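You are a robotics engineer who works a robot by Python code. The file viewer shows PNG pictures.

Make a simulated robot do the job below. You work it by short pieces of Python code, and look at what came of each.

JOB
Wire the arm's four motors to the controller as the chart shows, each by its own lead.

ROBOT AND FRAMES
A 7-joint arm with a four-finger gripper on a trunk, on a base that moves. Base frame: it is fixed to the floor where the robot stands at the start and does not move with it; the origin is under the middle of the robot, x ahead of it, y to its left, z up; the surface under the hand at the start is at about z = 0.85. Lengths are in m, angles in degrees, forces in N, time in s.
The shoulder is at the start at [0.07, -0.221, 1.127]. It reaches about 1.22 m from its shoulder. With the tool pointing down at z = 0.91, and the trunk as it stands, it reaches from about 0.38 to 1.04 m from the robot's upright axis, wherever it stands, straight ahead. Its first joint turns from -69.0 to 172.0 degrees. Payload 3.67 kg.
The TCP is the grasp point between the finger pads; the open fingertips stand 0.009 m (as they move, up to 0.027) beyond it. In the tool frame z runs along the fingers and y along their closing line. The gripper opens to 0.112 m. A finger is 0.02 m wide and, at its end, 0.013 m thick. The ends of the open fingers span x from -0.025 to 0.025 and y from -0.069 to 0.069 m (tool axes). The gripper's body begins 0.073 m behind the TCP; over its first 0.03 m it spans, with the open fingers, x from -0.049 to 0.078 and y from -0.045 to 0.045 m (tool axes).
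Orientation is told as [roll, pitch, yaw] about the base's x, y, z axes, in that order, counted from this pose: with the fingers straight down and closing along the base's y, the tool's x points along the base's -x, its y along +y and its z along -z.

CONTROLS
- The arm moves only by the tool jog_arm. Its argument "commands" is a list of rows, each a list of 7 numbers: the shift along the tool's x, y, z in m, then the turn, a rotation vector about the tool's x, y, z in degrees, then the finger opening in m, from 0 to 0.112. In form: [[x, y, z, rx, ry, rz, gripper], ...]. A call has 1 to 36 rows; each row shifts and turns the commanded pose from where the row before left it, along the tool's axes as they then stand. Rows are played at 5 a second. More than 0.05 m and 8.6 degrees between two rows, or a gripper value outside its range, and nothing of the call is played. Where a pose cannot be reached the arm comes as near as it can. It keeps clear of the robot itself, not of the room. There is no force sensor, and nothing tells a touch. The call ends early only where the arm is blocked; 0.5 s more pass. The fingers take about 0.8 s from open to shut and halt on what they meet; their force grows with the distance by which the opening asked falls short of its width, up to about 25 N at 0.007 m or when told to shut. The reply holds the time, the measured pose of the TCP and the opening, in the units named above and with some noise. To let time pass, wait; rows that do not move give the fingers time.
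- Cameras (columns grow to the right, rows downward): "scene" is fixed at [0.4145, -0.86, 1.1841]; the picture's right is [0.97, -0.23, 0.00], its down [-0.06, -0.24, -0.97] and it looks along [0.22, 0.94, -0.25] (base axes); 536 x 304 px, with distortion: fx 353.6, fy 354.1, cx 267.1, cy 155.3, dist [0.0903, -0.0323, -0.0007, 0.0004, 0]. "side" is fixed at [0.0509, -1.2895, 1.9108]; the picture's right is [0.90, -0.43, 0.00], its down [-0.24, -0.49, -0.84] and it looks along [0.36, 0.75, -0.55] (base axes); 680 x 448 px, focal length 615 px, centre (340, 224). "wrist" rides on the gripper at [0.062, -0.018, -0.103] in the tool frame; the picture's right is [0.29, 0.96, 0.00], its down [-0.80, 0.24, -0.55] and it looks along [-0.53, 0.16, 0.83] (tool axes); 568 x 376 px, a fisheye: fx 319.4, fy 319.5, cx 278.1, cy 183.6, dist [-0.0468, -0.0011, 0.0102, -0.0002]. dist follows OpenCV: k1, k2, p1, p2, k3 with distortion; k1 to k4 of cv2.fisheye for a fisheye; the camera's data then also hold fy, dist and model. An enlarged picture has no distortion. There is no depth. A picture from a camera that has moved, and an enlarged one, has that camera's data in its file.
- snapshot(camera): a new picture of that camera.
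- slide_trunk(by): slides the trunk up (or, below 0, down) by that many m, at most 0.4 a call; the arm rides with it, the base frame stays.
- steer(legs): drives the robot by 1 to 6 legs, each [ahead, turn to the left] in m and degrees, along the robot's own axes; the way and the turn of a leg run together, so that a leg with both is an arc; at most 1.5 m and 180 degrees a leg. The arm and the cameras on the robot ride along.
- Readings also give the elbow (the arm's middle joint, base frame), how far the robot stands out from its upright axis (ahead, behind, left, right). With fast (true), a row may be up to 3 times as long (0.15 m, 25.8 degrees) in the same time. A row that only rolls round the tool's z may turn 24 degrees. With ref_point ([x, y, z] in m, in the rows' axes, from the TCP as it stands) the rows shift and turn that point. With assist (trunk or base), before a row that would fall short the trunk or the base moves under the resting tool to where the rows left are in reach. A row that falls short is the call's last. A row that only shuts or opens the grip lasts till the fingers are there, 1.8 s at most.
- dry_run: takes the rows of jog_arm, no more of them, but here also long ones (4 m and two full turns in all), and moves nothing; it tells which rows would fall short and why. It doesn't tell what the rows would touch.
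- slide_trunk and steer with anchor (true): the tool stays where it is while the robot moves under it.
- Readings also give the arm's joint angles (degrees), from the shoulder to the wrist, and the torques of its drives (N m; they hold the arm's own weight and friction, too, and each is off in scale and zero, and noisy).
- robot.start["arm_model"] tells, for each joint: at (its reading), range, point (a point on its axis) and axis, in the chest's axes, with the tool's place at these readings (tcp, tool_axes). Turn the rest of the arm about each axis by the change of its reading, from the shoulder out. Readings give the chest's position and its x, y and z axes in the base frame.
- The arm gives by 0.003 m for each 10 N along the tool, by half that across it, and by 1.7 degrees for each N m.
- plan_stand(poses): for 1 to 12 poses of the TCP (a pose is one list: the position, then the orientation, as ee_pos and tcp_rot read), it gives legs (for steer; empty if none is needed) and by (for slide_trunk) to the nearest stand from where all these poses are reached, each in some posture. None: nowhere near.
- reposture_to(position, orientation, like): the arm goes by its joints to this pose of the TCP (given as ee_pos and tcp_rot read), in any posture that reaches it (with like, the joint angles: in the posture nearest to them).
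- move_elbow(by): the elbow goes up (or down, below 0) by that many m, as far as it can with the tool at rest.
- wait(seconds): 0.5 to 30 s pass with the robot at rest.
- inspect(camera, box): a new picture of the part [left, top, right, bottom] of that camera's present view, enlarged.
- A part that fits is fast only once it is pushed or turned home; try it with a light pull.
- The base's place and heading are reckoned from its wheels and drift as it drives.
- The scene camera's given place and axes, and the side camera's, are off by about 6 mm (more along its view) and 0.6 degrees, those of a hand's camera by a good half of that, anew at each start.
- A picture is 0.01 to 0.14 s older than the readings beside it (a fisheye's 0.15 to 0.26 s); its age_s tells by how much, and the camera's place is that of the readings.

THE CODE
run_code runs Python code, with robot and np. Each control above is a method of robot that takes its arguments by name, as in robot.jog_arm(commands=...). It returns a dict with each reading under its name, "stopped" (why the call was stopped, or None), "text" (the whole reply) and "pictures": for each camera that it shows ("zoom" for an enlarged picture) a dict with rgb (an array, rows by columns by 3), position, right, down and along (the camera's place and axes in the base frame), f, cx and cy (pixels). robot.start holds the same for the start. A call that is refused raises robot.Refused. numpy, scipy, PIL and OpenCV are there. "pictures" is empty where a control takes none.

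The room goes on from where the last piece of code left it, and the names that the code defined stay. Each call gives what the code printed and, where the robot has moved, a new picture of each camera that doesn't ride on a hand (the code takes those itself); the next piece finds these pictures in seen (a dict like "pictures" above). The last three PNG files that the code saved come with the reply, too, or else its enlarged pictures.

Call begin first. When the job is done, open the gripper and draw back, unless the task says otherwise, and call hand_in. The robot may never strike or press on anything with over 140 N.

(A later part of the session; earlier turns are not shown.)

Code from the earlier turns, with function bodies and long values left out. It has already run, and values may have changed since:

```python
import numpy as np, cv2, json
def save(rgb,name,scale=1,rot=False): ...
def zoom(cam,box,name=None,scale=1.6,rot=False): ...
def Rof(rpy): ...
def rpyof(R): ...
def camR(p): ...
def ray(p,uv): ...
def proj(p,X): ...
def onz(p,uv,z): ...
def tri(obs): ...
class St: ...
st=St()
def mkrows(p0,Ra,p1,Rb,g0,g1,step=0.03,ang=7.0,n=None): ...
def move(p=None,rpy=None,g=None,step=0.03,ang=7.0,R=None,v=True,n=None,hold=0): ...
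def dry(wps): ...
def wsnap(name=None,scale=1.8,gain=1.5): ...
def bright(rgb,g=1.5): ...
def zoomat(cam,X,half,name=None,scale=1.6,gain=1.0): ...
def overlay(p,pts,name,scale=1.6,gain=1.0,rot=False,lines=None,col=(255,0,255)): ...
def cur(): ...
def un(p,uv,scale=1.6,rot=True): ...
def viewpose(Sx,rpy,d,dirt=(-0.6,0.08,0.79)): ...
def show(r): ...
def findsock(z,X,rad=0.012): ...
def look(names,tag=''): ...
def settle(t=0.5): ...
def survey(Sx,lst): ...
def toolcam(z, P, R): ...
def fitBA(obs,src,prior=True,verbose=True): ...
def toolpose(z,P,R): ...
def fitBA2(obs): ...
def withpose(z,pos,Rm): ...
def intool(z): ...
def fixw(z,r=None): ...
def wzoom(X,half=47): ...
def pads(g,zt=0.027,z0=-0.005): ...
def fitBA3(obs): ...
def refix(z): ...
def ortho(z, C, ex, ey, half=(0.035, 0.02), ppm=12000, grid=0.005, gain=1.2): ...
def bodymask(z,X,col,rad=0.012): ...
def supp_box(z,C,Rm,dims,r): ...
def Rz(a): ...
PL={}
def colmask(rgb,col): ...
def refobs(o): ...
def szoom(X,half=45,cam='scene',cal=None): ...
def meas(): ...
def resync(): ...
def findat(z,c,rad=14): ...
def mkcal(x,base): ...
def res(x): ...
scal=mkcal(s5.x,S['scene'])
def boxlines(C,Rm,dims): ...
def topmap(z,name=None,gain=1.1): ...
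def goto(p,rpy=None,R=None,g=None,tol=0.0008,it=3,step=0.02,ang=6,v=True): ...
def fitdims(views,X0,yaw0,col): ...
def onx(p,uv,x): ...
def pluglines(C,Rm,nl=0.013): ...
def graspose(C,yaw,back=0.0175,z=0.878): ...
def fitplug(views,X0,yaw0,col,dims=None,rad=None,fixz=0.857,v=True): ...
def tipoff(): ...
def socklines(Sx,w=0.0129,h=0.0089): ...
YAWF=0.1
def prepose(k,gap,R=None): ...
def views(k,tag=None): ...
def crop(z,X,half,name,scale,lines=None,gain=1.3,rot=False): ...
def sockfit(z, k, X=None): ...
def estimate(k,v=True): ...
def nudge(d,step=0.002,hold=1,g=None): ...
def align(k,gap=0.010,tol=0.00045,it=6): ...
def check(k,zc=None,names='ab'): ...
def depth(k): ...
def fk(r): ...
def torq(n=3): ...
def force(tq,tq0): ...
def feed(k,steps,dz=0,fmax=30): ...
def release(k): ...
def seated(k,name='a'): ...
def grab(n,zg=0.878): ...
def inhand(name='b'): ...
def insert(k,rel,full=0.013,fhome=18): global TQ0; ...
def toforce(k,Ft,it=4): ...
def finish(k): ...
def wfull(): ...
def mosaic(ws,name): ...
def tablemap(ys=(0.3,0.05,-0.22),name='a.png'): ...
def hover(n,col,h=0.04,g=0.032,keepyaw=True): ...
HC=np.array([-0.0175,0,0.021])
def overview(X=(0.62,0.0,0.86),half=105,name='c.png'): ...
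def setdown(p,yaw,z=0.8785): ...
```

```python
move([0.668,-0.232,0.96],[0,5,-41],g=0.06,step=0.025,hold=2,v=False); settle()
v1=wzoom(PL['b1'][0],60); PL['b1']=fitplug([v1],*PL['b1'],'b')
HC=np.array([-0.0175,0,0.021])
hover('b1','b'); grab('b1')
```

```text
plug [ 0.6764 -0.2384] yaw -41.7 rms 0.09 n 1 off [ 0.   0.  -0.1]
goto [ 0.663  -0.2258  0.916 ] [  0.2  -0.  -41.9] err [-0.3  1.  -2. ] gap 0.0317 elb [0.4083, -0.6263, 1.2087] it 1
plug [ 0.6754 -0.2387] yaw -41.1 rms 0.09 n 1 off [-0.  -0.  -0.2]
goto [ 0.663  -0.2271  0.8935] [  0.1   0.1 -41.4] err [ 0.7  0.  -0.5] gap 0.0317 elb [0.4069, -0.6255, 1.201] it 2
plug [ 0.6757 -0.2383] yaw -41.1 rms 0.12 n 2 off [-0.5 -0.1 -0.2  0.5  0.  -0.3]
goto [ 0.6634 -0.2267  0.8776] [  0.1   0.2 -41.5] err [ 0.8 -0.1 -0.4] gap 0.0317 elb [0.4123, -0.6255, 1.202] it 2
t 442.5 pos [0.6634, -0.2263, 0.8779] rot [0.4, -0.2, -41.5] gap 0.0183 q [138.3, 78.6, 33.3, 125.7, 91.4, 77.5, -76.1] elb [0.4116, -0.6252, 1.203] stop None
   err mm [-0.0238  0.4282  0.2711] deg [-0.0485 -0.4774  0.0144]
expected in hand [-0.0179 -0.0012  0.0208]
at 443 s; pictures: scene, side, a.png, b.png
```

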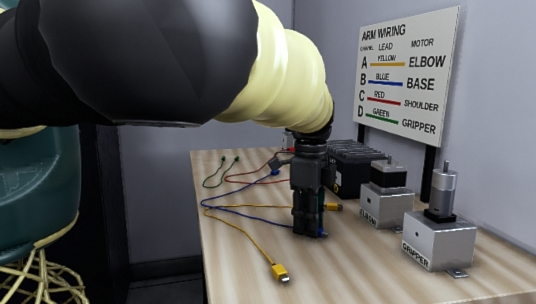

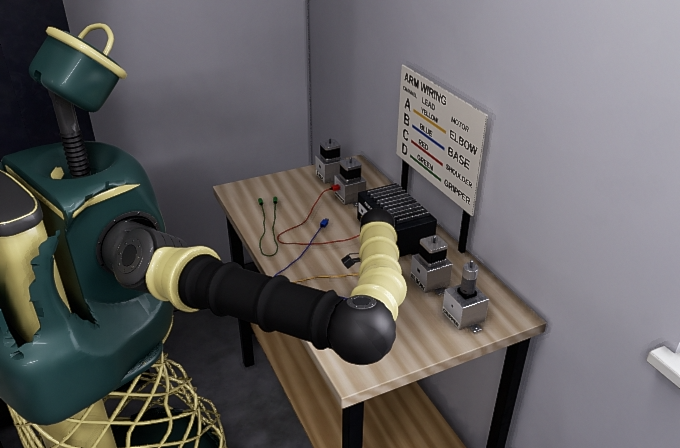

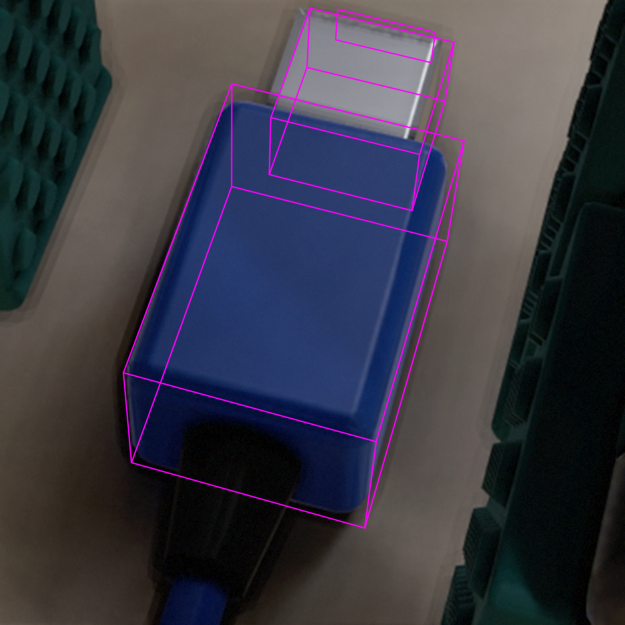

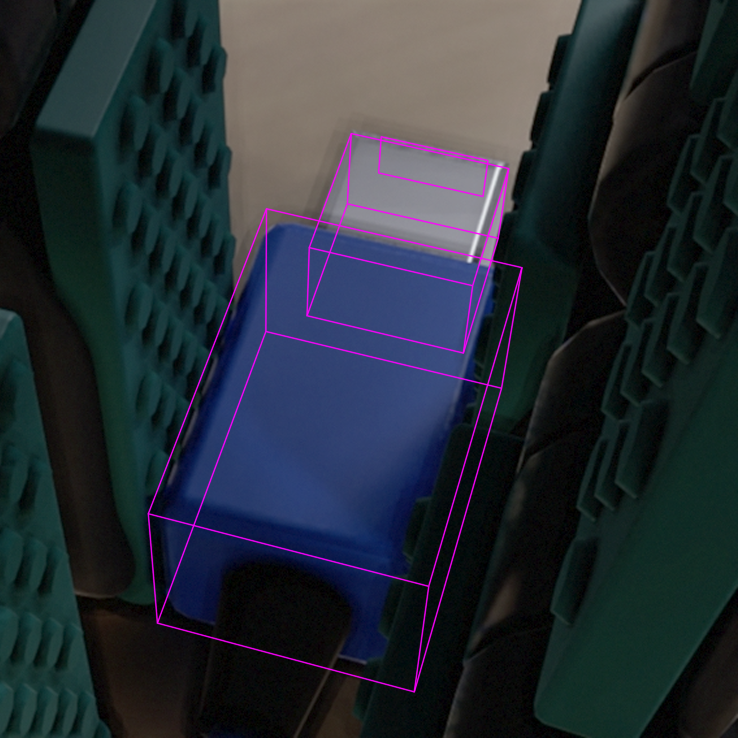

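```python
k='B'; HC=np.array([-0.0176,0,0.0208])
move(st.p+[0,0,0.04],step=0.01,v=False)
move([0.71,-0.14,0.985],[0,0,-22],step=0.015,ang=5,v=False)
move([0.735,-0.02,0.995],[0,0,0],step=0.015,ang=5,v=False)
move([0.745,0.075,0.975],[0,0,0],step=0.015,ang=5,v=False)
goto(prepose(k,0.012),[0,0,YAWF],step=0.008,it=2)
overview(name='b.png')
rel,zc=align(k); check(k,zc,'a');
```

```text
goto [0.7534 0.0749 0.921 ] [-0.1 -0.2 -0.1] err [-0.4  0.2  0.2] gap 0.0183 elb [0.5993, -0.3435, 1.3207] it 1
tip-socket mm [-12.89   0.49  -0.13] corr [-0.6  0.6 -0.5] score 0.60 rpy [-0.1 -0.2 -0.1]
tip-socket mm [-10.24  -0.54  -0.15] corr [-0.3 -0.6 -0.4] score 0.65 rpy [-0.1 -0.2 -0.1]
tip-socket mm [-10.32  -0.53  -0.07] corr [-0.3 -0.6 -0.4] score 0.64 rpy [-0.1 -0.2 -0.1]
tip-socket mm [-10.2    0.28  -0.07] corr [-0.2 -0.4 -0.2] score 0.59 rpy [-0.1 -0.2 -0.1]
at 458 s; pictures: scene, side, b.png, a.png
```

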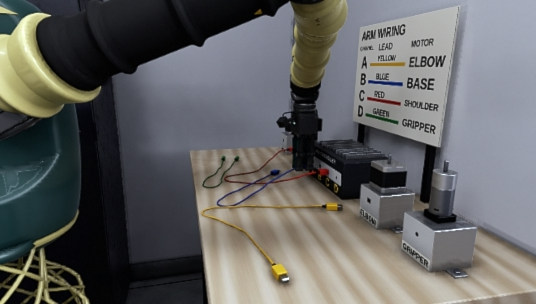

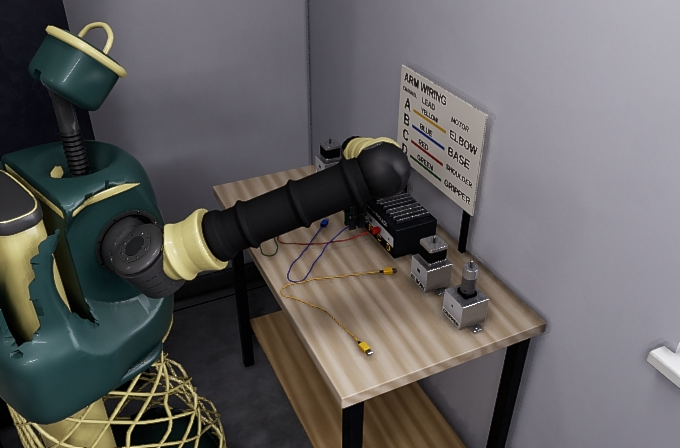

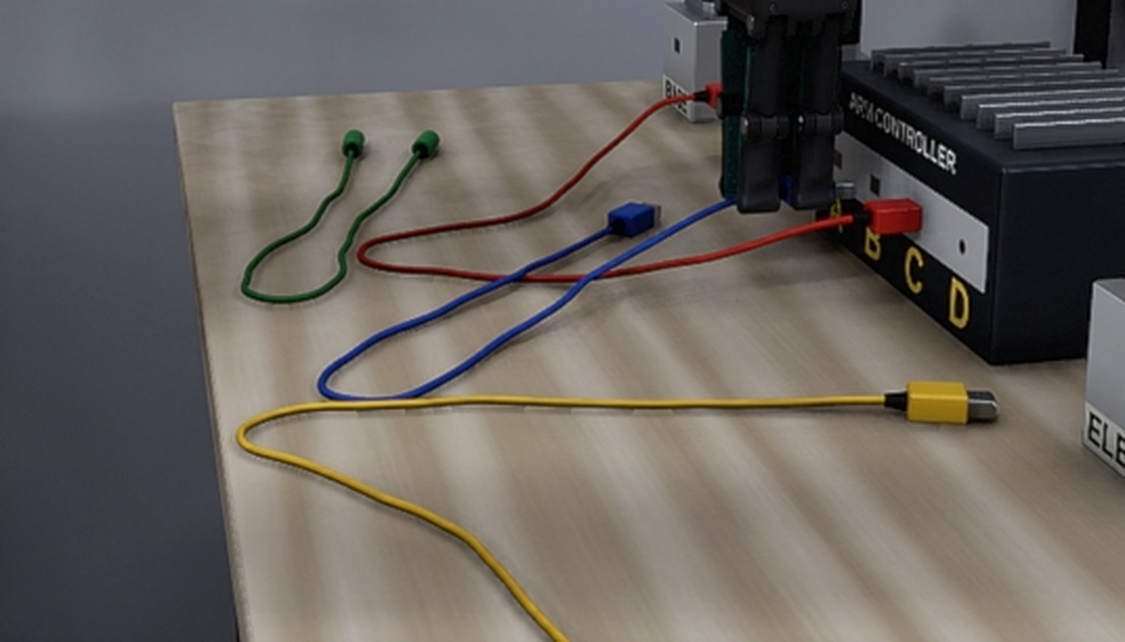

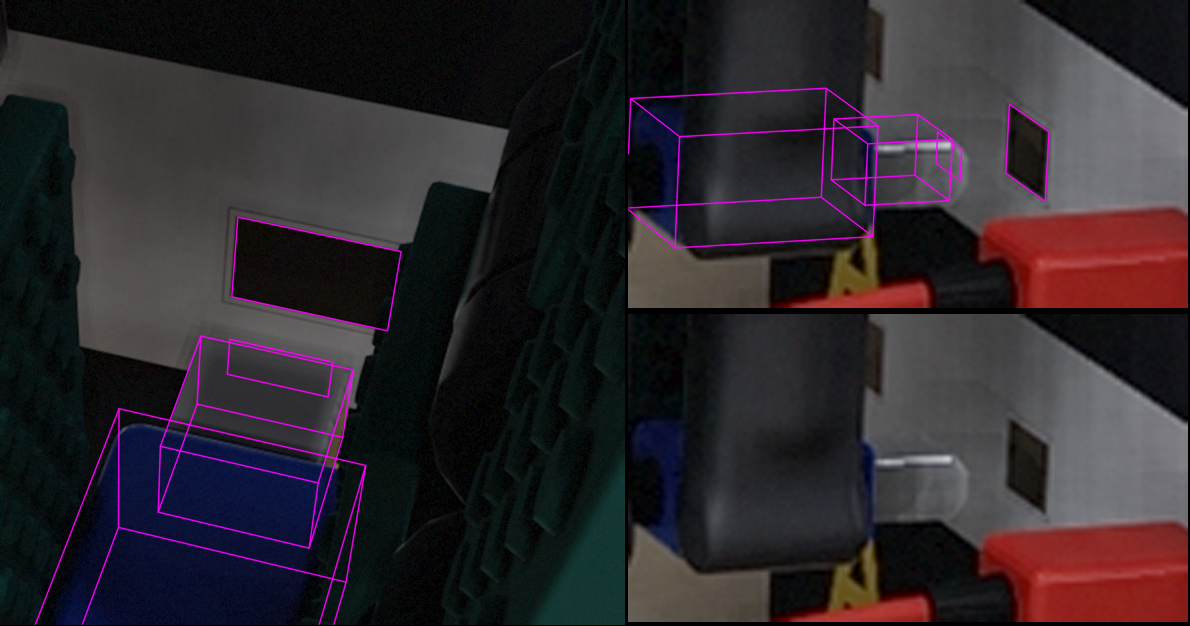

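```python
nudge([0.001,0,0.0005]); rel=rel+[0.0015,0,0]
ok=insert(k,rel); print(ok); check(k,None,'c')
if ok: finish(k)
```

```text
cmd x 0.7650 tip [-1.  -0.1  2.5] F [ 0.  -0.2  0.5] [-0.1, -0.2, -0.2]
cmd x 0.7670 tip [-0.1  0.1  2.2] F [ 0.3  0.1 -0.2] [-0.1, -0.2, -0.2]
cmd x 0.7690 tip [2.4 0.1 0.8] F [1.5 1.  1.6] [-0.1, 0.0, -0.2]
cmd x 0.7710 tip [ 3.1 -0.   0.9] F [ 3.4  2.  -0. ] [-0.1, 0.0, -0.3]
cmd x 0.7730 tip [5.8 0.7 1.3] F [ 2.8 -1.   0.8] [0.0, 0.1, 0.1]
cmd x 0.7750 tip [ 7.5 -0.1  0.1] F [5.3 0.5 1.5] [-0.1, 0.4, 0.0]
cmd x 0.7770 tip [ 8.1 -0.6  0.7] F [ 8.1  0.1 -0.5] [0.0, 0.4, 0.1]
cmd x 0.7790 tip [9.9 0.5 0.1] F [ 8.9 -0.5 -0.3] [0.0, 0.4, 0.2]
cmd x 0.7805 tip [12.1  0.   1.1] F [8.8 0.4 0.3] [-0.1, 0.4, 0.1]
cmd x 0.7820 tip [13.5 -0.2  0.8] F [10.   2.1  1.1] [0.0, 0.5, -0.1]
cmd x 0.7835 tip [13.   0.2  1.1] F [12.   0.3  2.1] [0.0, 0.7, 0.0]
cmd x 0.7850 tip [12.9 -0.3  0.1] F [17.2  2.9  0.1] [-0.1, 0.7, -0.1]
cmd x 0.7865 tip [12.9 -0.4  0.1] F [20.   2.4 -0.1] [-0.1, 0.7, -0.1]
True
  aim -3.5 F [-4.7  0.5  0.8] tip [13.8  0.5  0.9] cmd x 0.7773
  aim 13 F [11.6  3.2  2.7] tip [13.5  0.2  0.9] cmd x 0.7833
  aim 2 F [ 2.7  1.6 -0.3] tip [13.5  0.3  0.4] cmd x 0.7797
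at 512 s; pictures: scene, side, c.png, a.png, b.png
```

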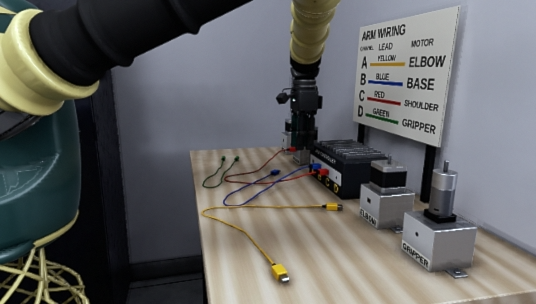

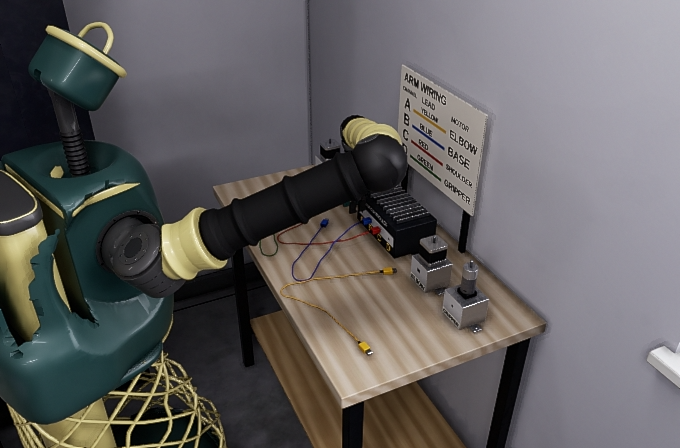

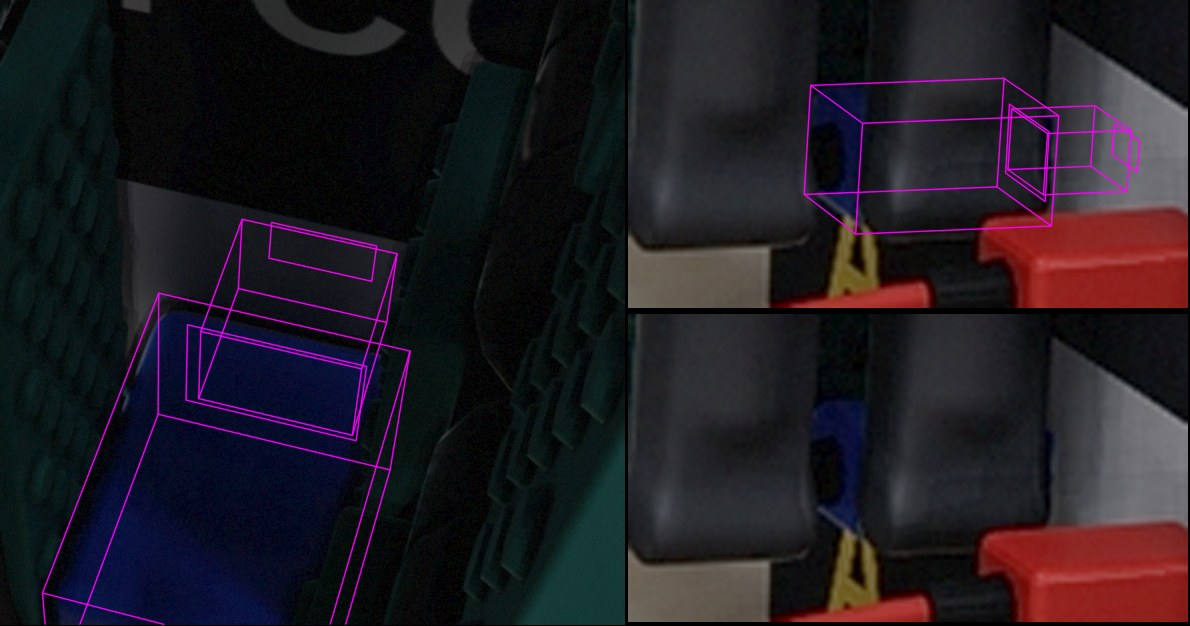

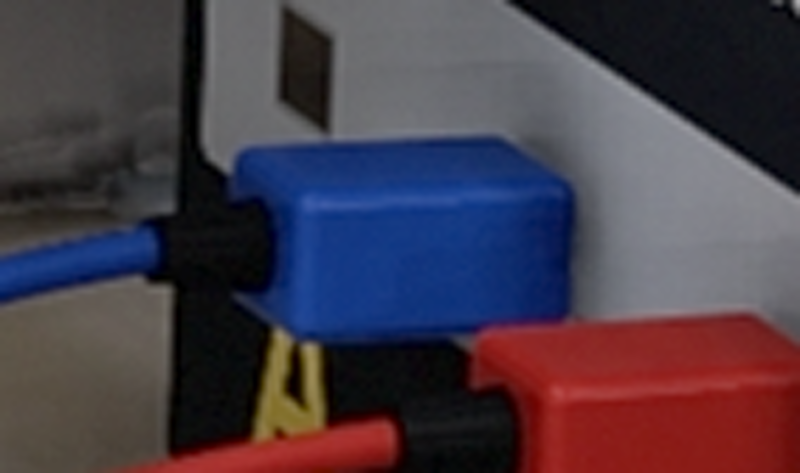

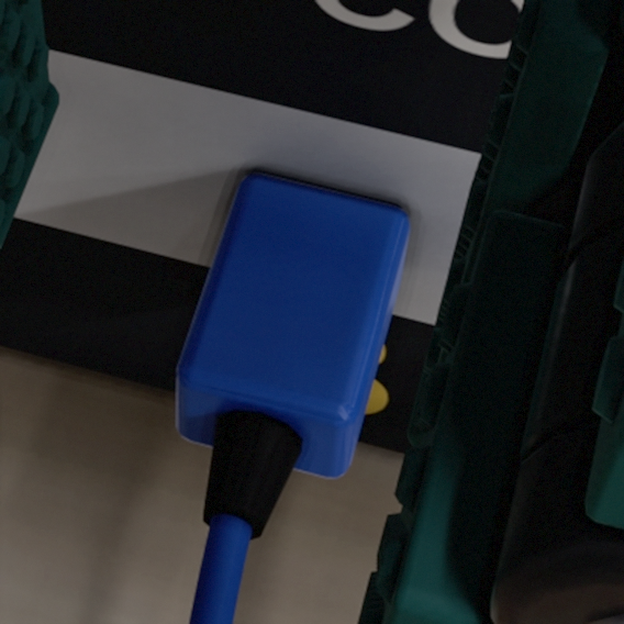

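```python
move([0.69,0.165,0.975],[0,5,42],g=0.06,step=0.02,hold=2,v=False); settle()
wsnap('c.png')
v1=wzoom(PL['b2'][0],60); v2=szoom(PL['b2'][0],cal=scal); PL['b2']=fitplug([v1],*PL['b2'],'b')
ln=pluglines(PL['b2'][0],Rz(PL['b2'][1]))
overlay(v1,None,'a.png',scale=1.1,gain=1.3,rot=True,lines=ln); crop(v2,PL['b2'][0],(70,40),'b.png',6,ln)
```

```text
plug [0.7016 0.1786] yaw 43.7 rms 0.09 n 1 off [ 0.   0.  -0.1]
at 514 s; pictures: scene, side, c.png, a.png, b.png
```

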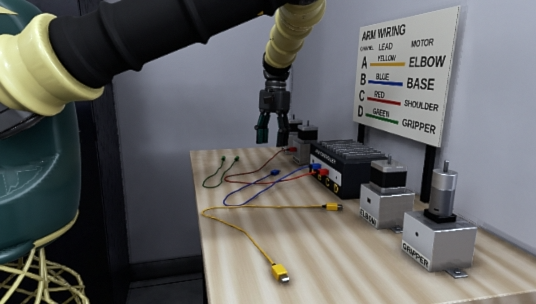

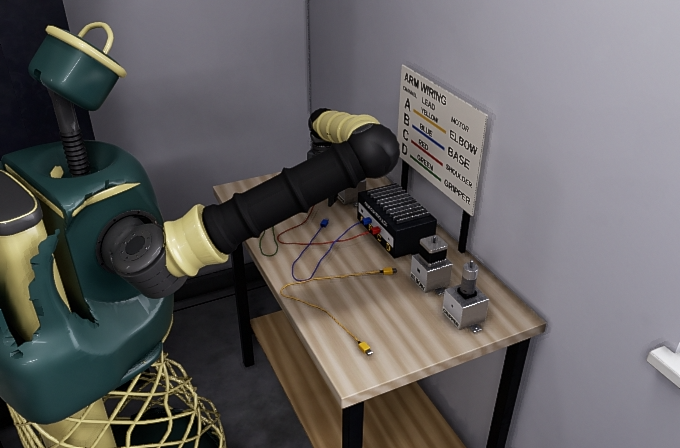

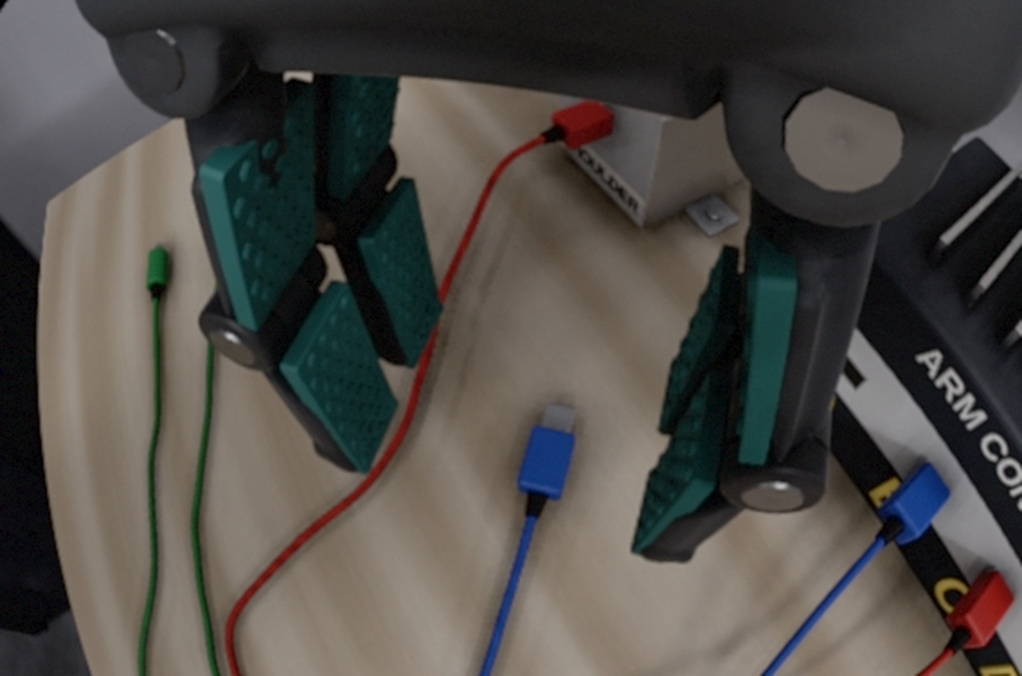

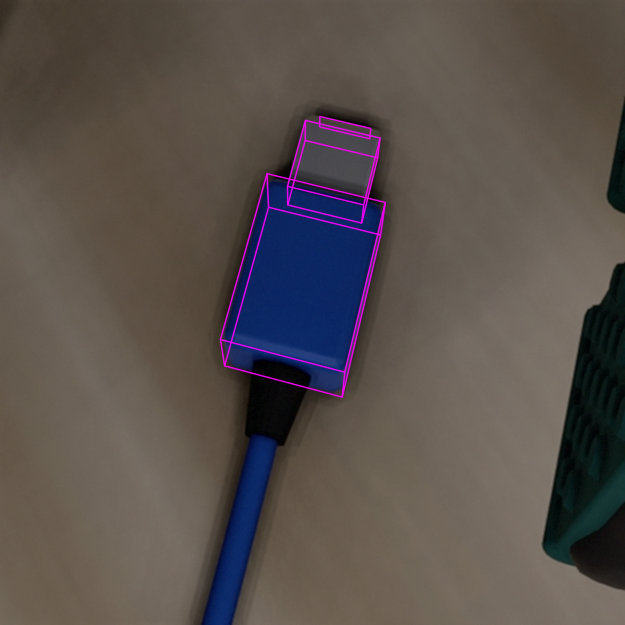

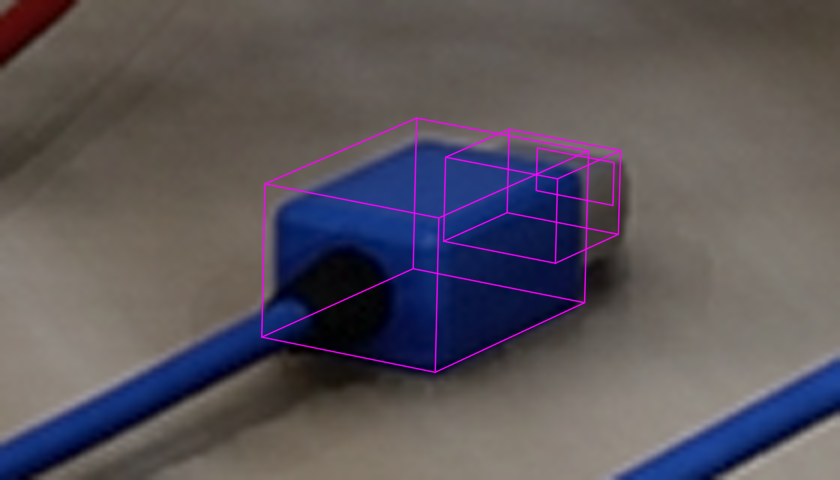

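```python
HC=np.array([-0.0175,0,0.021])
hover('b2','b'); grab('b2')
move(st.p+[0,0,0.04],step=0.01,v=False)
move([0.69,0.19,1.04],[0,0,42],step=0.015,v=False)
move([0.70,0.33,1.06],[0,0,30],step=0.015,ang=5,v=False)
move([0.73,0.457,1.02],[0,0,5],step=0.012,ang=5)
overview((0.64,0.2,0.88),name='c.png');
```

```text
goto [0.6883 0.1644 0.9178] [-0.1  0.  43.7] err [-0.7 -2.1 -0.2] gap 0.0318 elb [0.6159, -0.2839, 1.309] it 1
plug [0.7004 0.1773] yaw 43.9 rms 0.07 n 1 off [ 0.   0.  -0.1]
goto [0.6886 0.1646 0.8933] [-0.  -0.  43.6] err [ 0.8 -0.6 -0.7] gap 0.0318 elb [0.6251, -0.2759, 1.2988] it 2
plug [0.7006 0.1776] yaw 43.9 rms 0.07 n 2 off [-0.  -0.3 -0.1  0.   0.4 -0.1]
goto [0.688  0.1643 0.8777] [ 0.3  0.2 44. ] err [ 0.1 -1.2 -0.3] gap 0.0318 elb [0.6301, -0.2717, 1.2902] it 2
t 525.2 pos [0.688, 0.1636, 0.8785] rot [0.3, 0.2, 43.9] gap 0.0181 q [112.8, 32.1, 57.1, 107.6, 103.9, 65.6, -137.3] elb [0.6293, -0.2736, 1.292] stop None
   err mm [-0.0444 -0.7457  0.813 ] deg [-0.0098 -0.0282 -0.0714]
expected in hand [-0.0188  0.001   0.0213]
t 534.5 pos [0.73, 0.4577, 1.0213] rot [0.1, -0.3, 5.2] gap 0.0181 q [114.0, 0.5, 63.0, 66.1, 123.3, 77.6, -109.2] elb [0.5842, 0.0067, 1.3245] stop None
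   err mm [0.  0.7 1.3] deg [ 0.1263 -0.2899  0.2003]
at 535 s; pictures: scene, side, a.png, b.png, c.png
```

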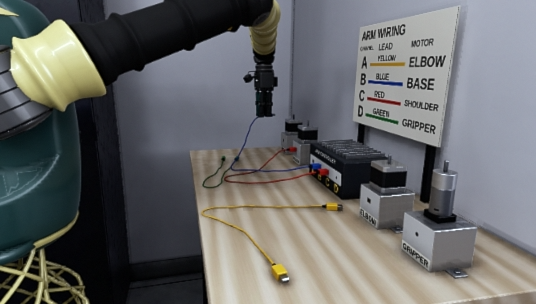

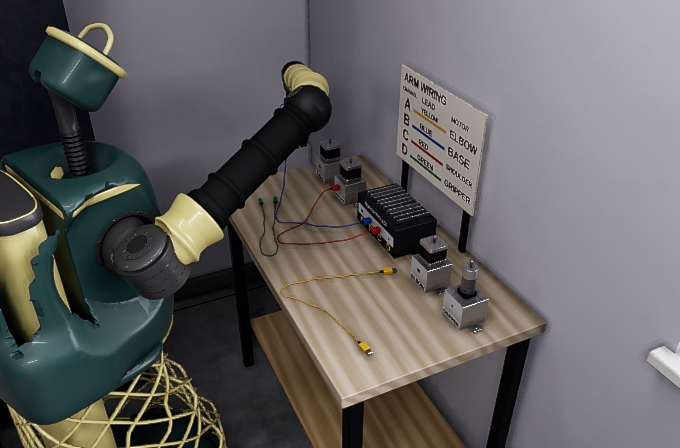

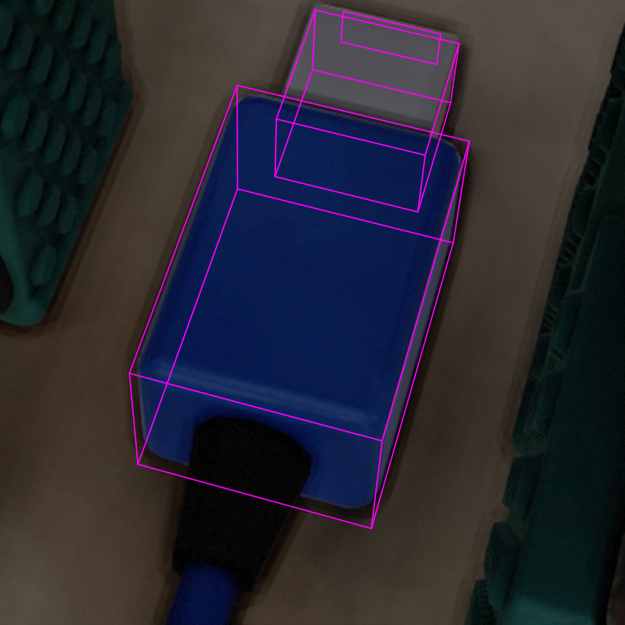

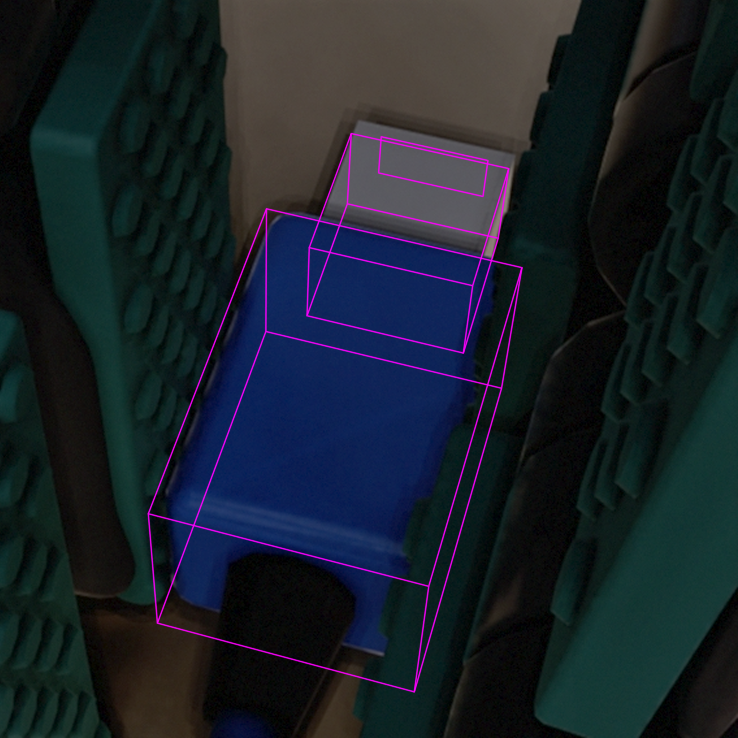

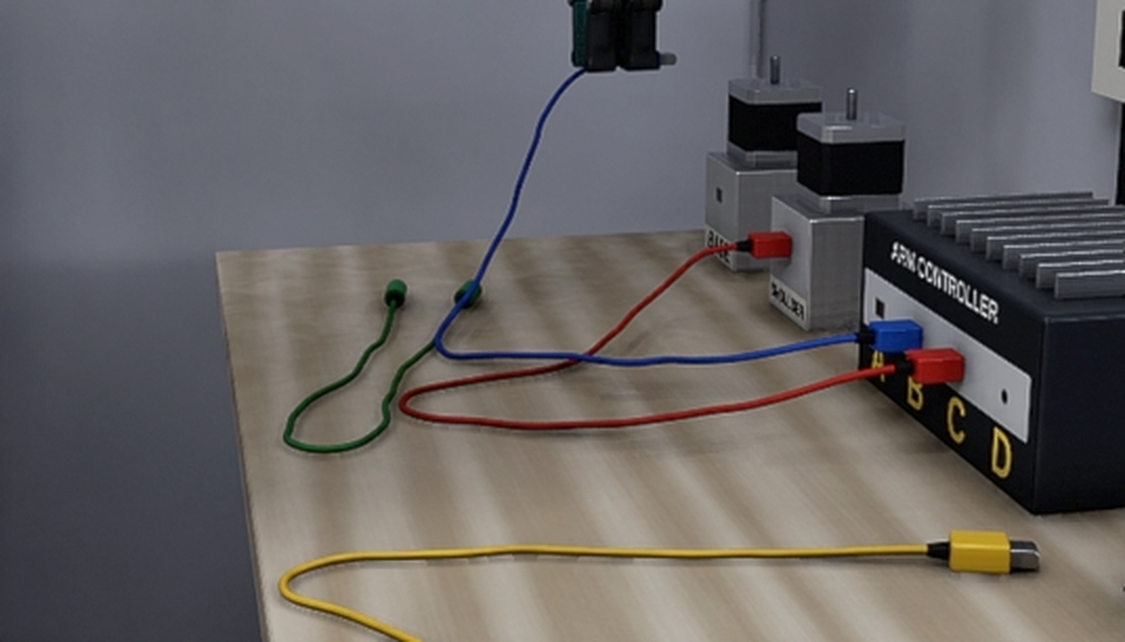

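```python
k='BASE'; HC=np.array([-0.0186,0,0.0211])
move([0.752,0.457,1.0],[0,0,0],step=0.012,ang=5,v=False)
goto(prepose(k,0.012),[0,0,YAWF],step=0.01,it=2)
overview((0.64,0.2,0.88),80,name='b.png')
rel,zc=align(k); check(k,zc,'a');
```

```text
goto [0.7535 0.4568 0.9204] [0.  0.1 0.2] err [-0.3 -0.  -0.6] gap 0.0181 elb [0.601, 0.0227, 1.2726] it 2
tip-socket mm [-11.77   0.91  -0.08] corr [0.4 0.8 0.5] score 0.52 rpy [0.  0.1 0.2]
tip-socket mm [-11.04   0.46   0.06] corr [-0.1 -0.7 -0.2] score 0.57 rpy [0.  0.  0.2]
tip-socket mm [-10.63  -0.73   0.38] corr [0.8 0.6 0.8] score 0.64 rpy [0.  0.1 0.3]
tip-socket mm [-9.66  0.04 -0.32] corr [ 0.1 -0.2  0. ] score 0.57 rpy [0.  0.  0.2]
at 545 s; pictures: scene, side, b.png, a.png
```

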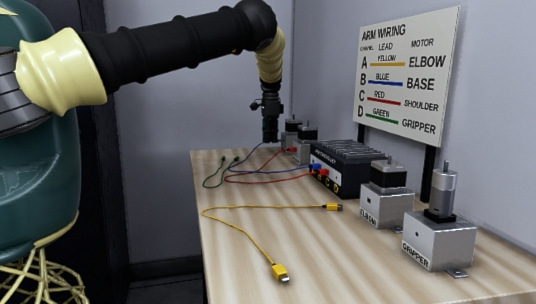

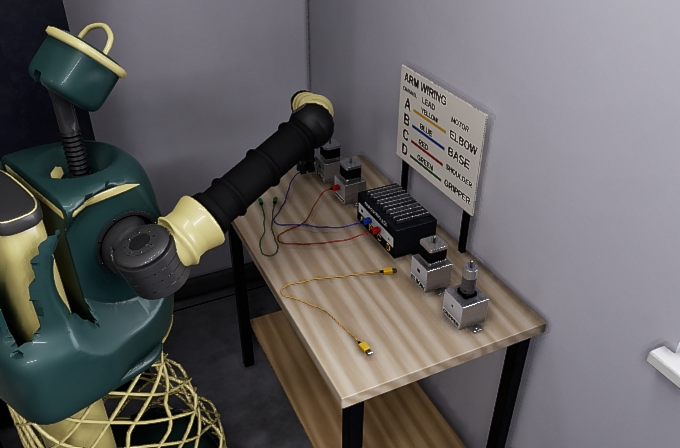

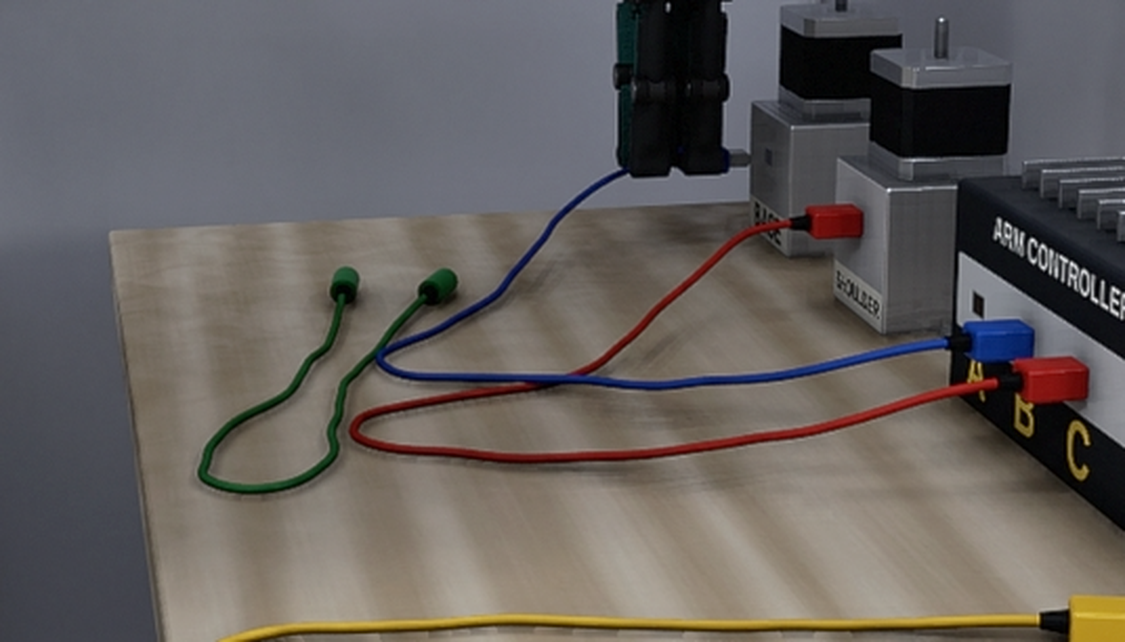

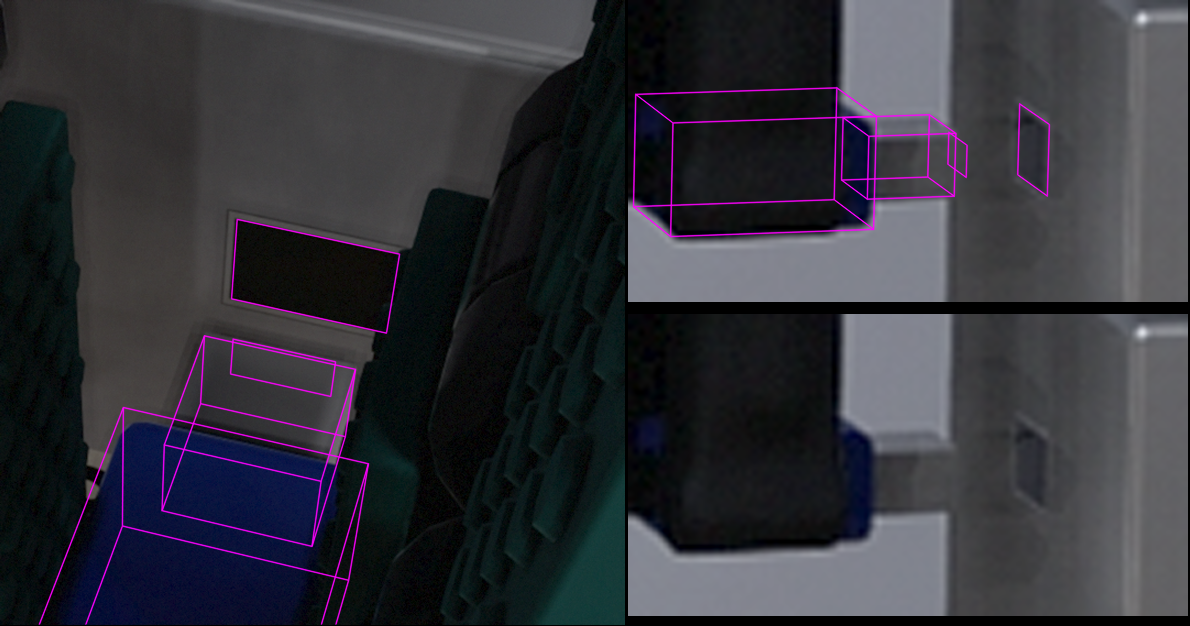

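```python
ok=insert(k,rel); print(ok); check(k,None,'c')
if ok: finish(k)
```

```text
cmd x 0.7651 tip [-0.5  0.5 -0. ] F [-0.3  0.1  0.4] [0.0, 0.0, 0.2]
cmd x 0.7671 tip [1.  0.6 0.2] F [ 0.4 -0.1 -0.4] [0.0, 0.0, 0.1]
cmd x 0.7691 tip [ 2.6 -0.3 -0.3] F [ 3.1  2.3 -0.7] [-0.1, 0.1, 0.0]
cmd x 0.7711 tip [3.7 0.  0.5] F [ 4.2  2.4 -0.9] [-0.1, 0.2, 0.2]
cmd x 0.7731 tip [ 5.1 -0.3  0.7] F [ 4.7  2.5 -0.4] [-0.1, 0.3, 0.3]
cmd x 0.7751 tip [6.6 0.1 0.4] F [ 7.8  2.5 -0.3] [0.0, 0.4, 0.2]
cmd x 0.7771 tip [ 8.2 -0.2  0.5] F [10.2  2.6  0.2] [-0.1, 0.6, 0.2]
cmd x 0.7791 tip [10.4  0.3  0.5] F [9.3 1.9 0.3] [-0.1, 0.5, 0.2]
cmd x 0.7806 tip [11.5  0.2  0.4] F [8.7 1.8 0.1] [-0.1, 0.5, 0.2]
cmd x 0.7821 tip [12.1  0.4 -0. ] F [9.9 1.7 0.3] [-0.1, 0.6, 0.2]
cmd x 0.7836 tip [12.3 -0.  -0. ] F [13.8  2.   0.2] [-0.1, 0.7, 0.2]
cmd x 0.7851 tip [12.1 -0.2  0.6] F [17.3  4.8 -0.5] [-0.2, 0.7, 0.1]
cmd x 0.7866 tip [12.1 -0.2  0.5] F [19.9  4.3 -1.9] [-0.2, 0.7, 0.1]
True
  aim -3.5 F [-2.1  0.8 -0.4] tip [12.  -0.3 -0. ] cmd x 0.7775
  aim 13 F [13.9  2.4 -2.4] tip [12.2 -0.1 -0.5] cmd x 0.7846
  aim 2 F [ 1.2 -0.1  0. ] tip [12.2 -0.2  0.4] cmd x 0.7796
at 601 s; pictures: scene, side, c.png, a.png, b.png
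```

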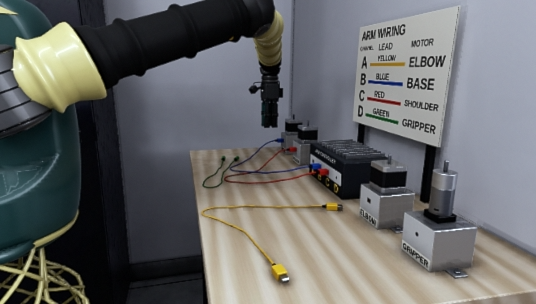

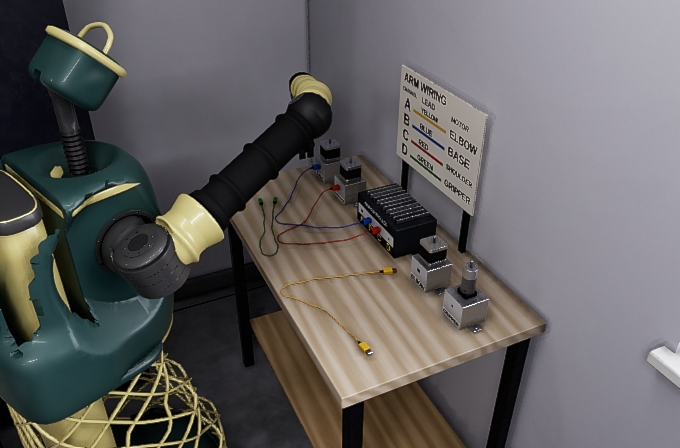

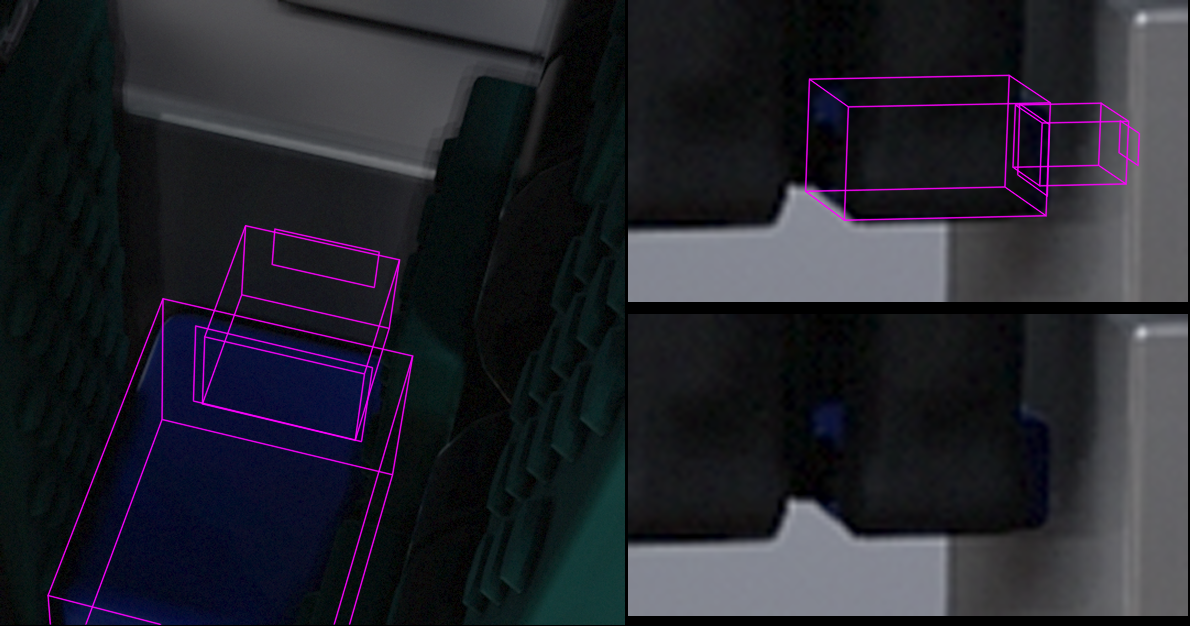

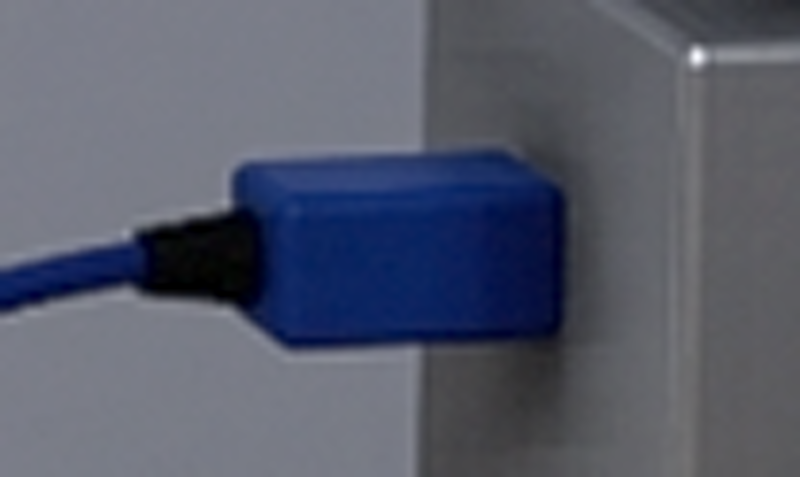

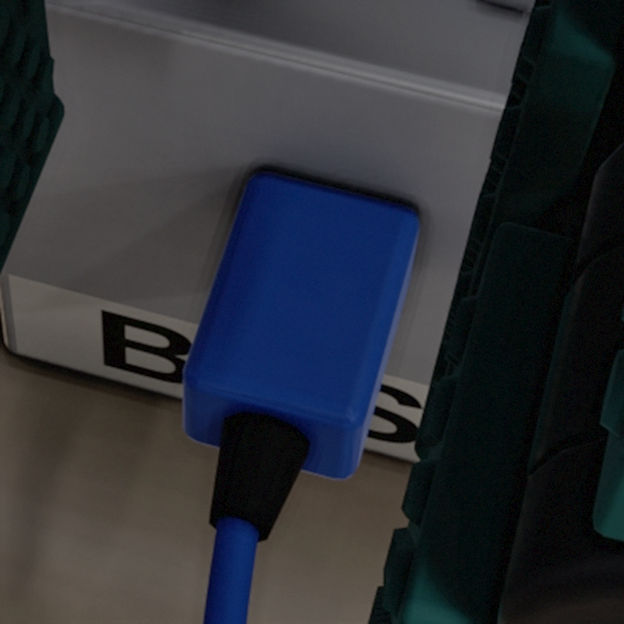

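```python
_cm=colmask
def colmask(rgb,col):
    if col!='y': return _cm(rgb,col)
    hsv=cv2.cvtColor(cv2.GaussianBlur(rgb,(0,0),0.8),cv2.COLOR_RGB2HSV).astype(int); h,s,v=hsv[...,0],hsv[...,1],hsv[...,2]
    return ((h>11)&(h<33)&(s>150)&(v>24))|((h>17)&(h<33)&(s>100)&(v>60))
move([0.70,0.42,1.04],step=0.025,v=False)
move([0.70,-0.05,1.04],[0,0,-10],step=0.035,v=False)
move([0.735,-0.112,0.975],[0,3,-18],g=0.06,step=0.02,hold=2,v=False); settle()
v1=wzoom(PL['y2'][0],60); PL['y2']=fitplug([v1],*PL['y2'],'y')
overlay(v1,None,'c.png',scale=1.1,gain=1.3,rot=True,lines=pluglines(PL['y2'][0],Rz(PL['y2'][1])))
HC=np.array([-0.0175,0,0.021])
hover('y2','y'); grab('y2')
```

```text
plug [ 0.7611 -0.1212] yaw -19.7 rms 0.04 n 1 off [-0.  -0.   0.1]
goto [ 0.7446 -0.1174  0.9177] [ -0.1  -0.1 -20. ] err [-0.  -2.2 -0.3] gap 0.0321 elb [0.512, -0.5085, 1.302] it 1
plug [ 0.7615 -0.1219] yaw -19.8 rms 0.40 n 1 off [-0.  -0.1  0.2]
goto [ 0.7457 -0.1157  0.894 ] [ -0.1  -0.  -20. ] err [0.7 0.2 0. ] gap 0.0321 elb [0.5197, -0.5027, 1.292] it 1
plug [ 0.7615 -0.1221] yaw -19.5 rms 0.29 n 2 off [ 0.2 -0.1  0.2 -0.2  0.1  0.2]
goto [ 0.7443 -0.116   0.8776] [ -0.1  -0.1 -19.9] err [-0.8  0.1 -0.4] gap 0.0321 elb [0.527, -0.5036, 1.2872] it 2
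t 618.2 pos [0.745, -0.1155, 0.8784] rot [0.0, 0.0, -20.0] gap 0.0182 q [127.4, 57.7, 38.6, 113.9, 101.1, 66.0, -95.1] elb [0.5259, -0.4997, 1.2875] stop None
   err mm [0.7277 0.5282 0.7801] deg [ 0.0983  0.0643 -0.0766]
expected in hand [-0.0183  0.      0.0206]
at 619 s; pictures: scene, side, c.png, a.png, b.png
```

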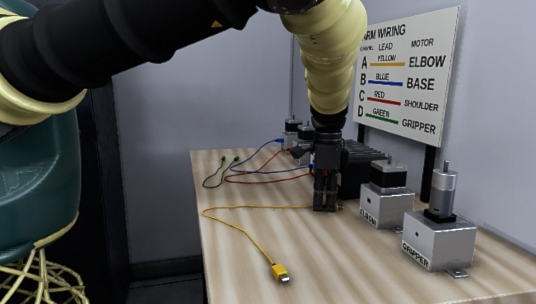

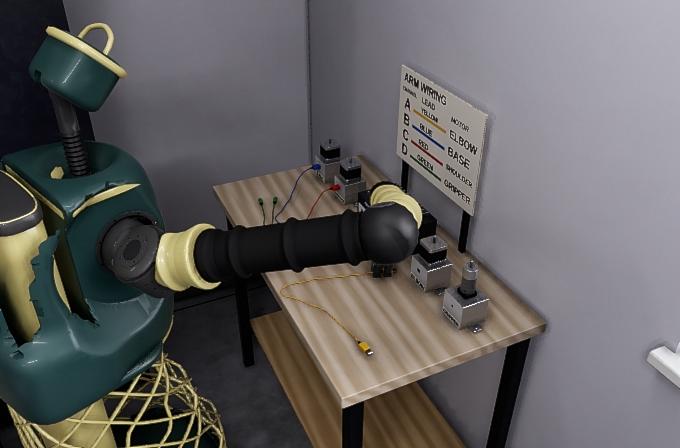

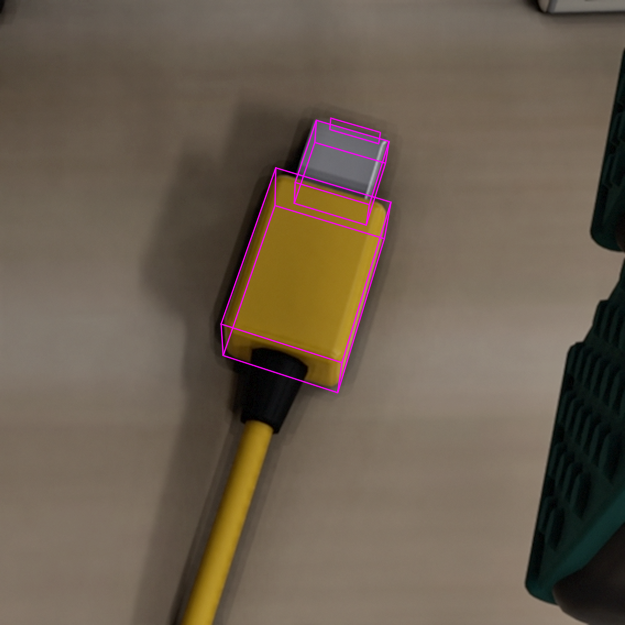

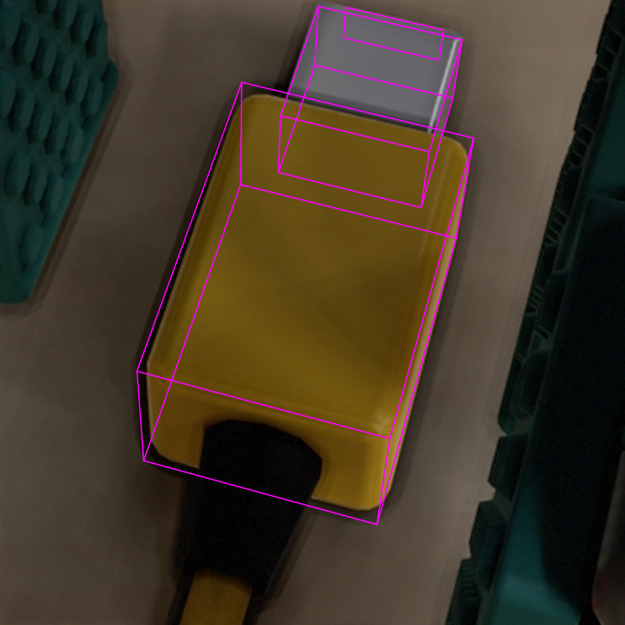

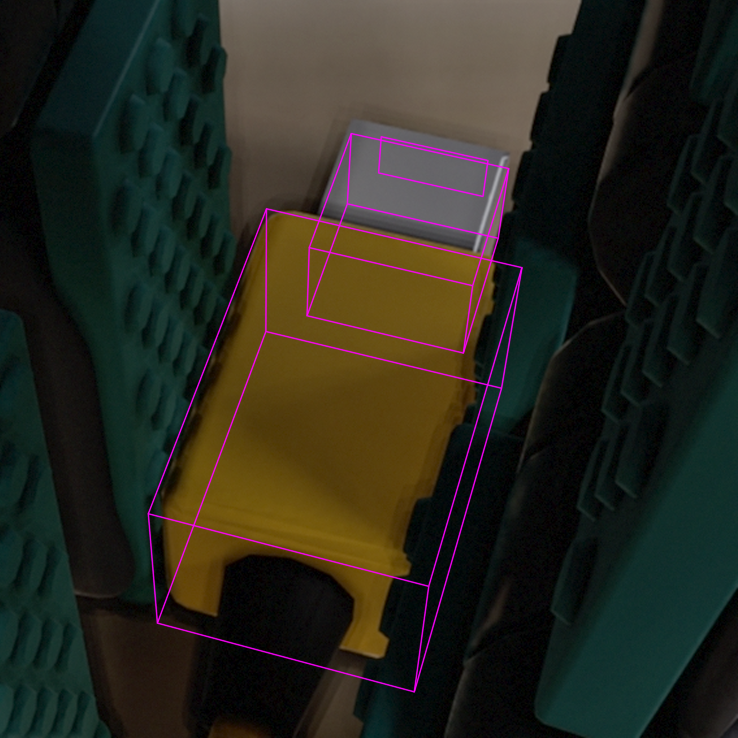

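```python
k='A'; HC=np.array([-0.0183,0.0002,0.0207])
move(st.p+[0,0,0.04],step=0.01,v=False)
move([0.735,-0.09,1.0],[0,0,-5],step=0.015,ang=5,v=False)
move([0.735,0.05,1.01],[0,0,8],step=0.015,ang=5,v=False)
move([0.745,0.1305,0.99],[0,0,3],step=0.015,ang=5,v=False)
goto(prepose(k,0.012),[0,0,YAWF],step=0.008,it=2)
overview(name='b.png')
rel,zc=align(k); check(k,zc,'a');
```

```text
goto [0.7542 0.1308 0.92  ] [0.1 0.2 0. ] err [ 1.   0.6 -0.7] gap 0.0178 elb [0.6097, -0.285, 1.3382] it 2
tip-socket mm [-11.57   0.12  -1.04] corr [-0.3 -0.4 -0.4] score 0.63 rpy [0.1 0.1 0. ]
tip-socket mm [-10.67  -0.61   1.02] corr [0.3 0.3 0.3] score 0.70 rpy [ 0.1  0.1 -0. ]
tip-socket mm [-9.49  0.   -0.05] corr [ 0.2 -0.4  0.2] score 0.57 rpy [ 0.2  0.1 -0. ]
at 633 s; pictures: scene, side, b.png, a.png
```

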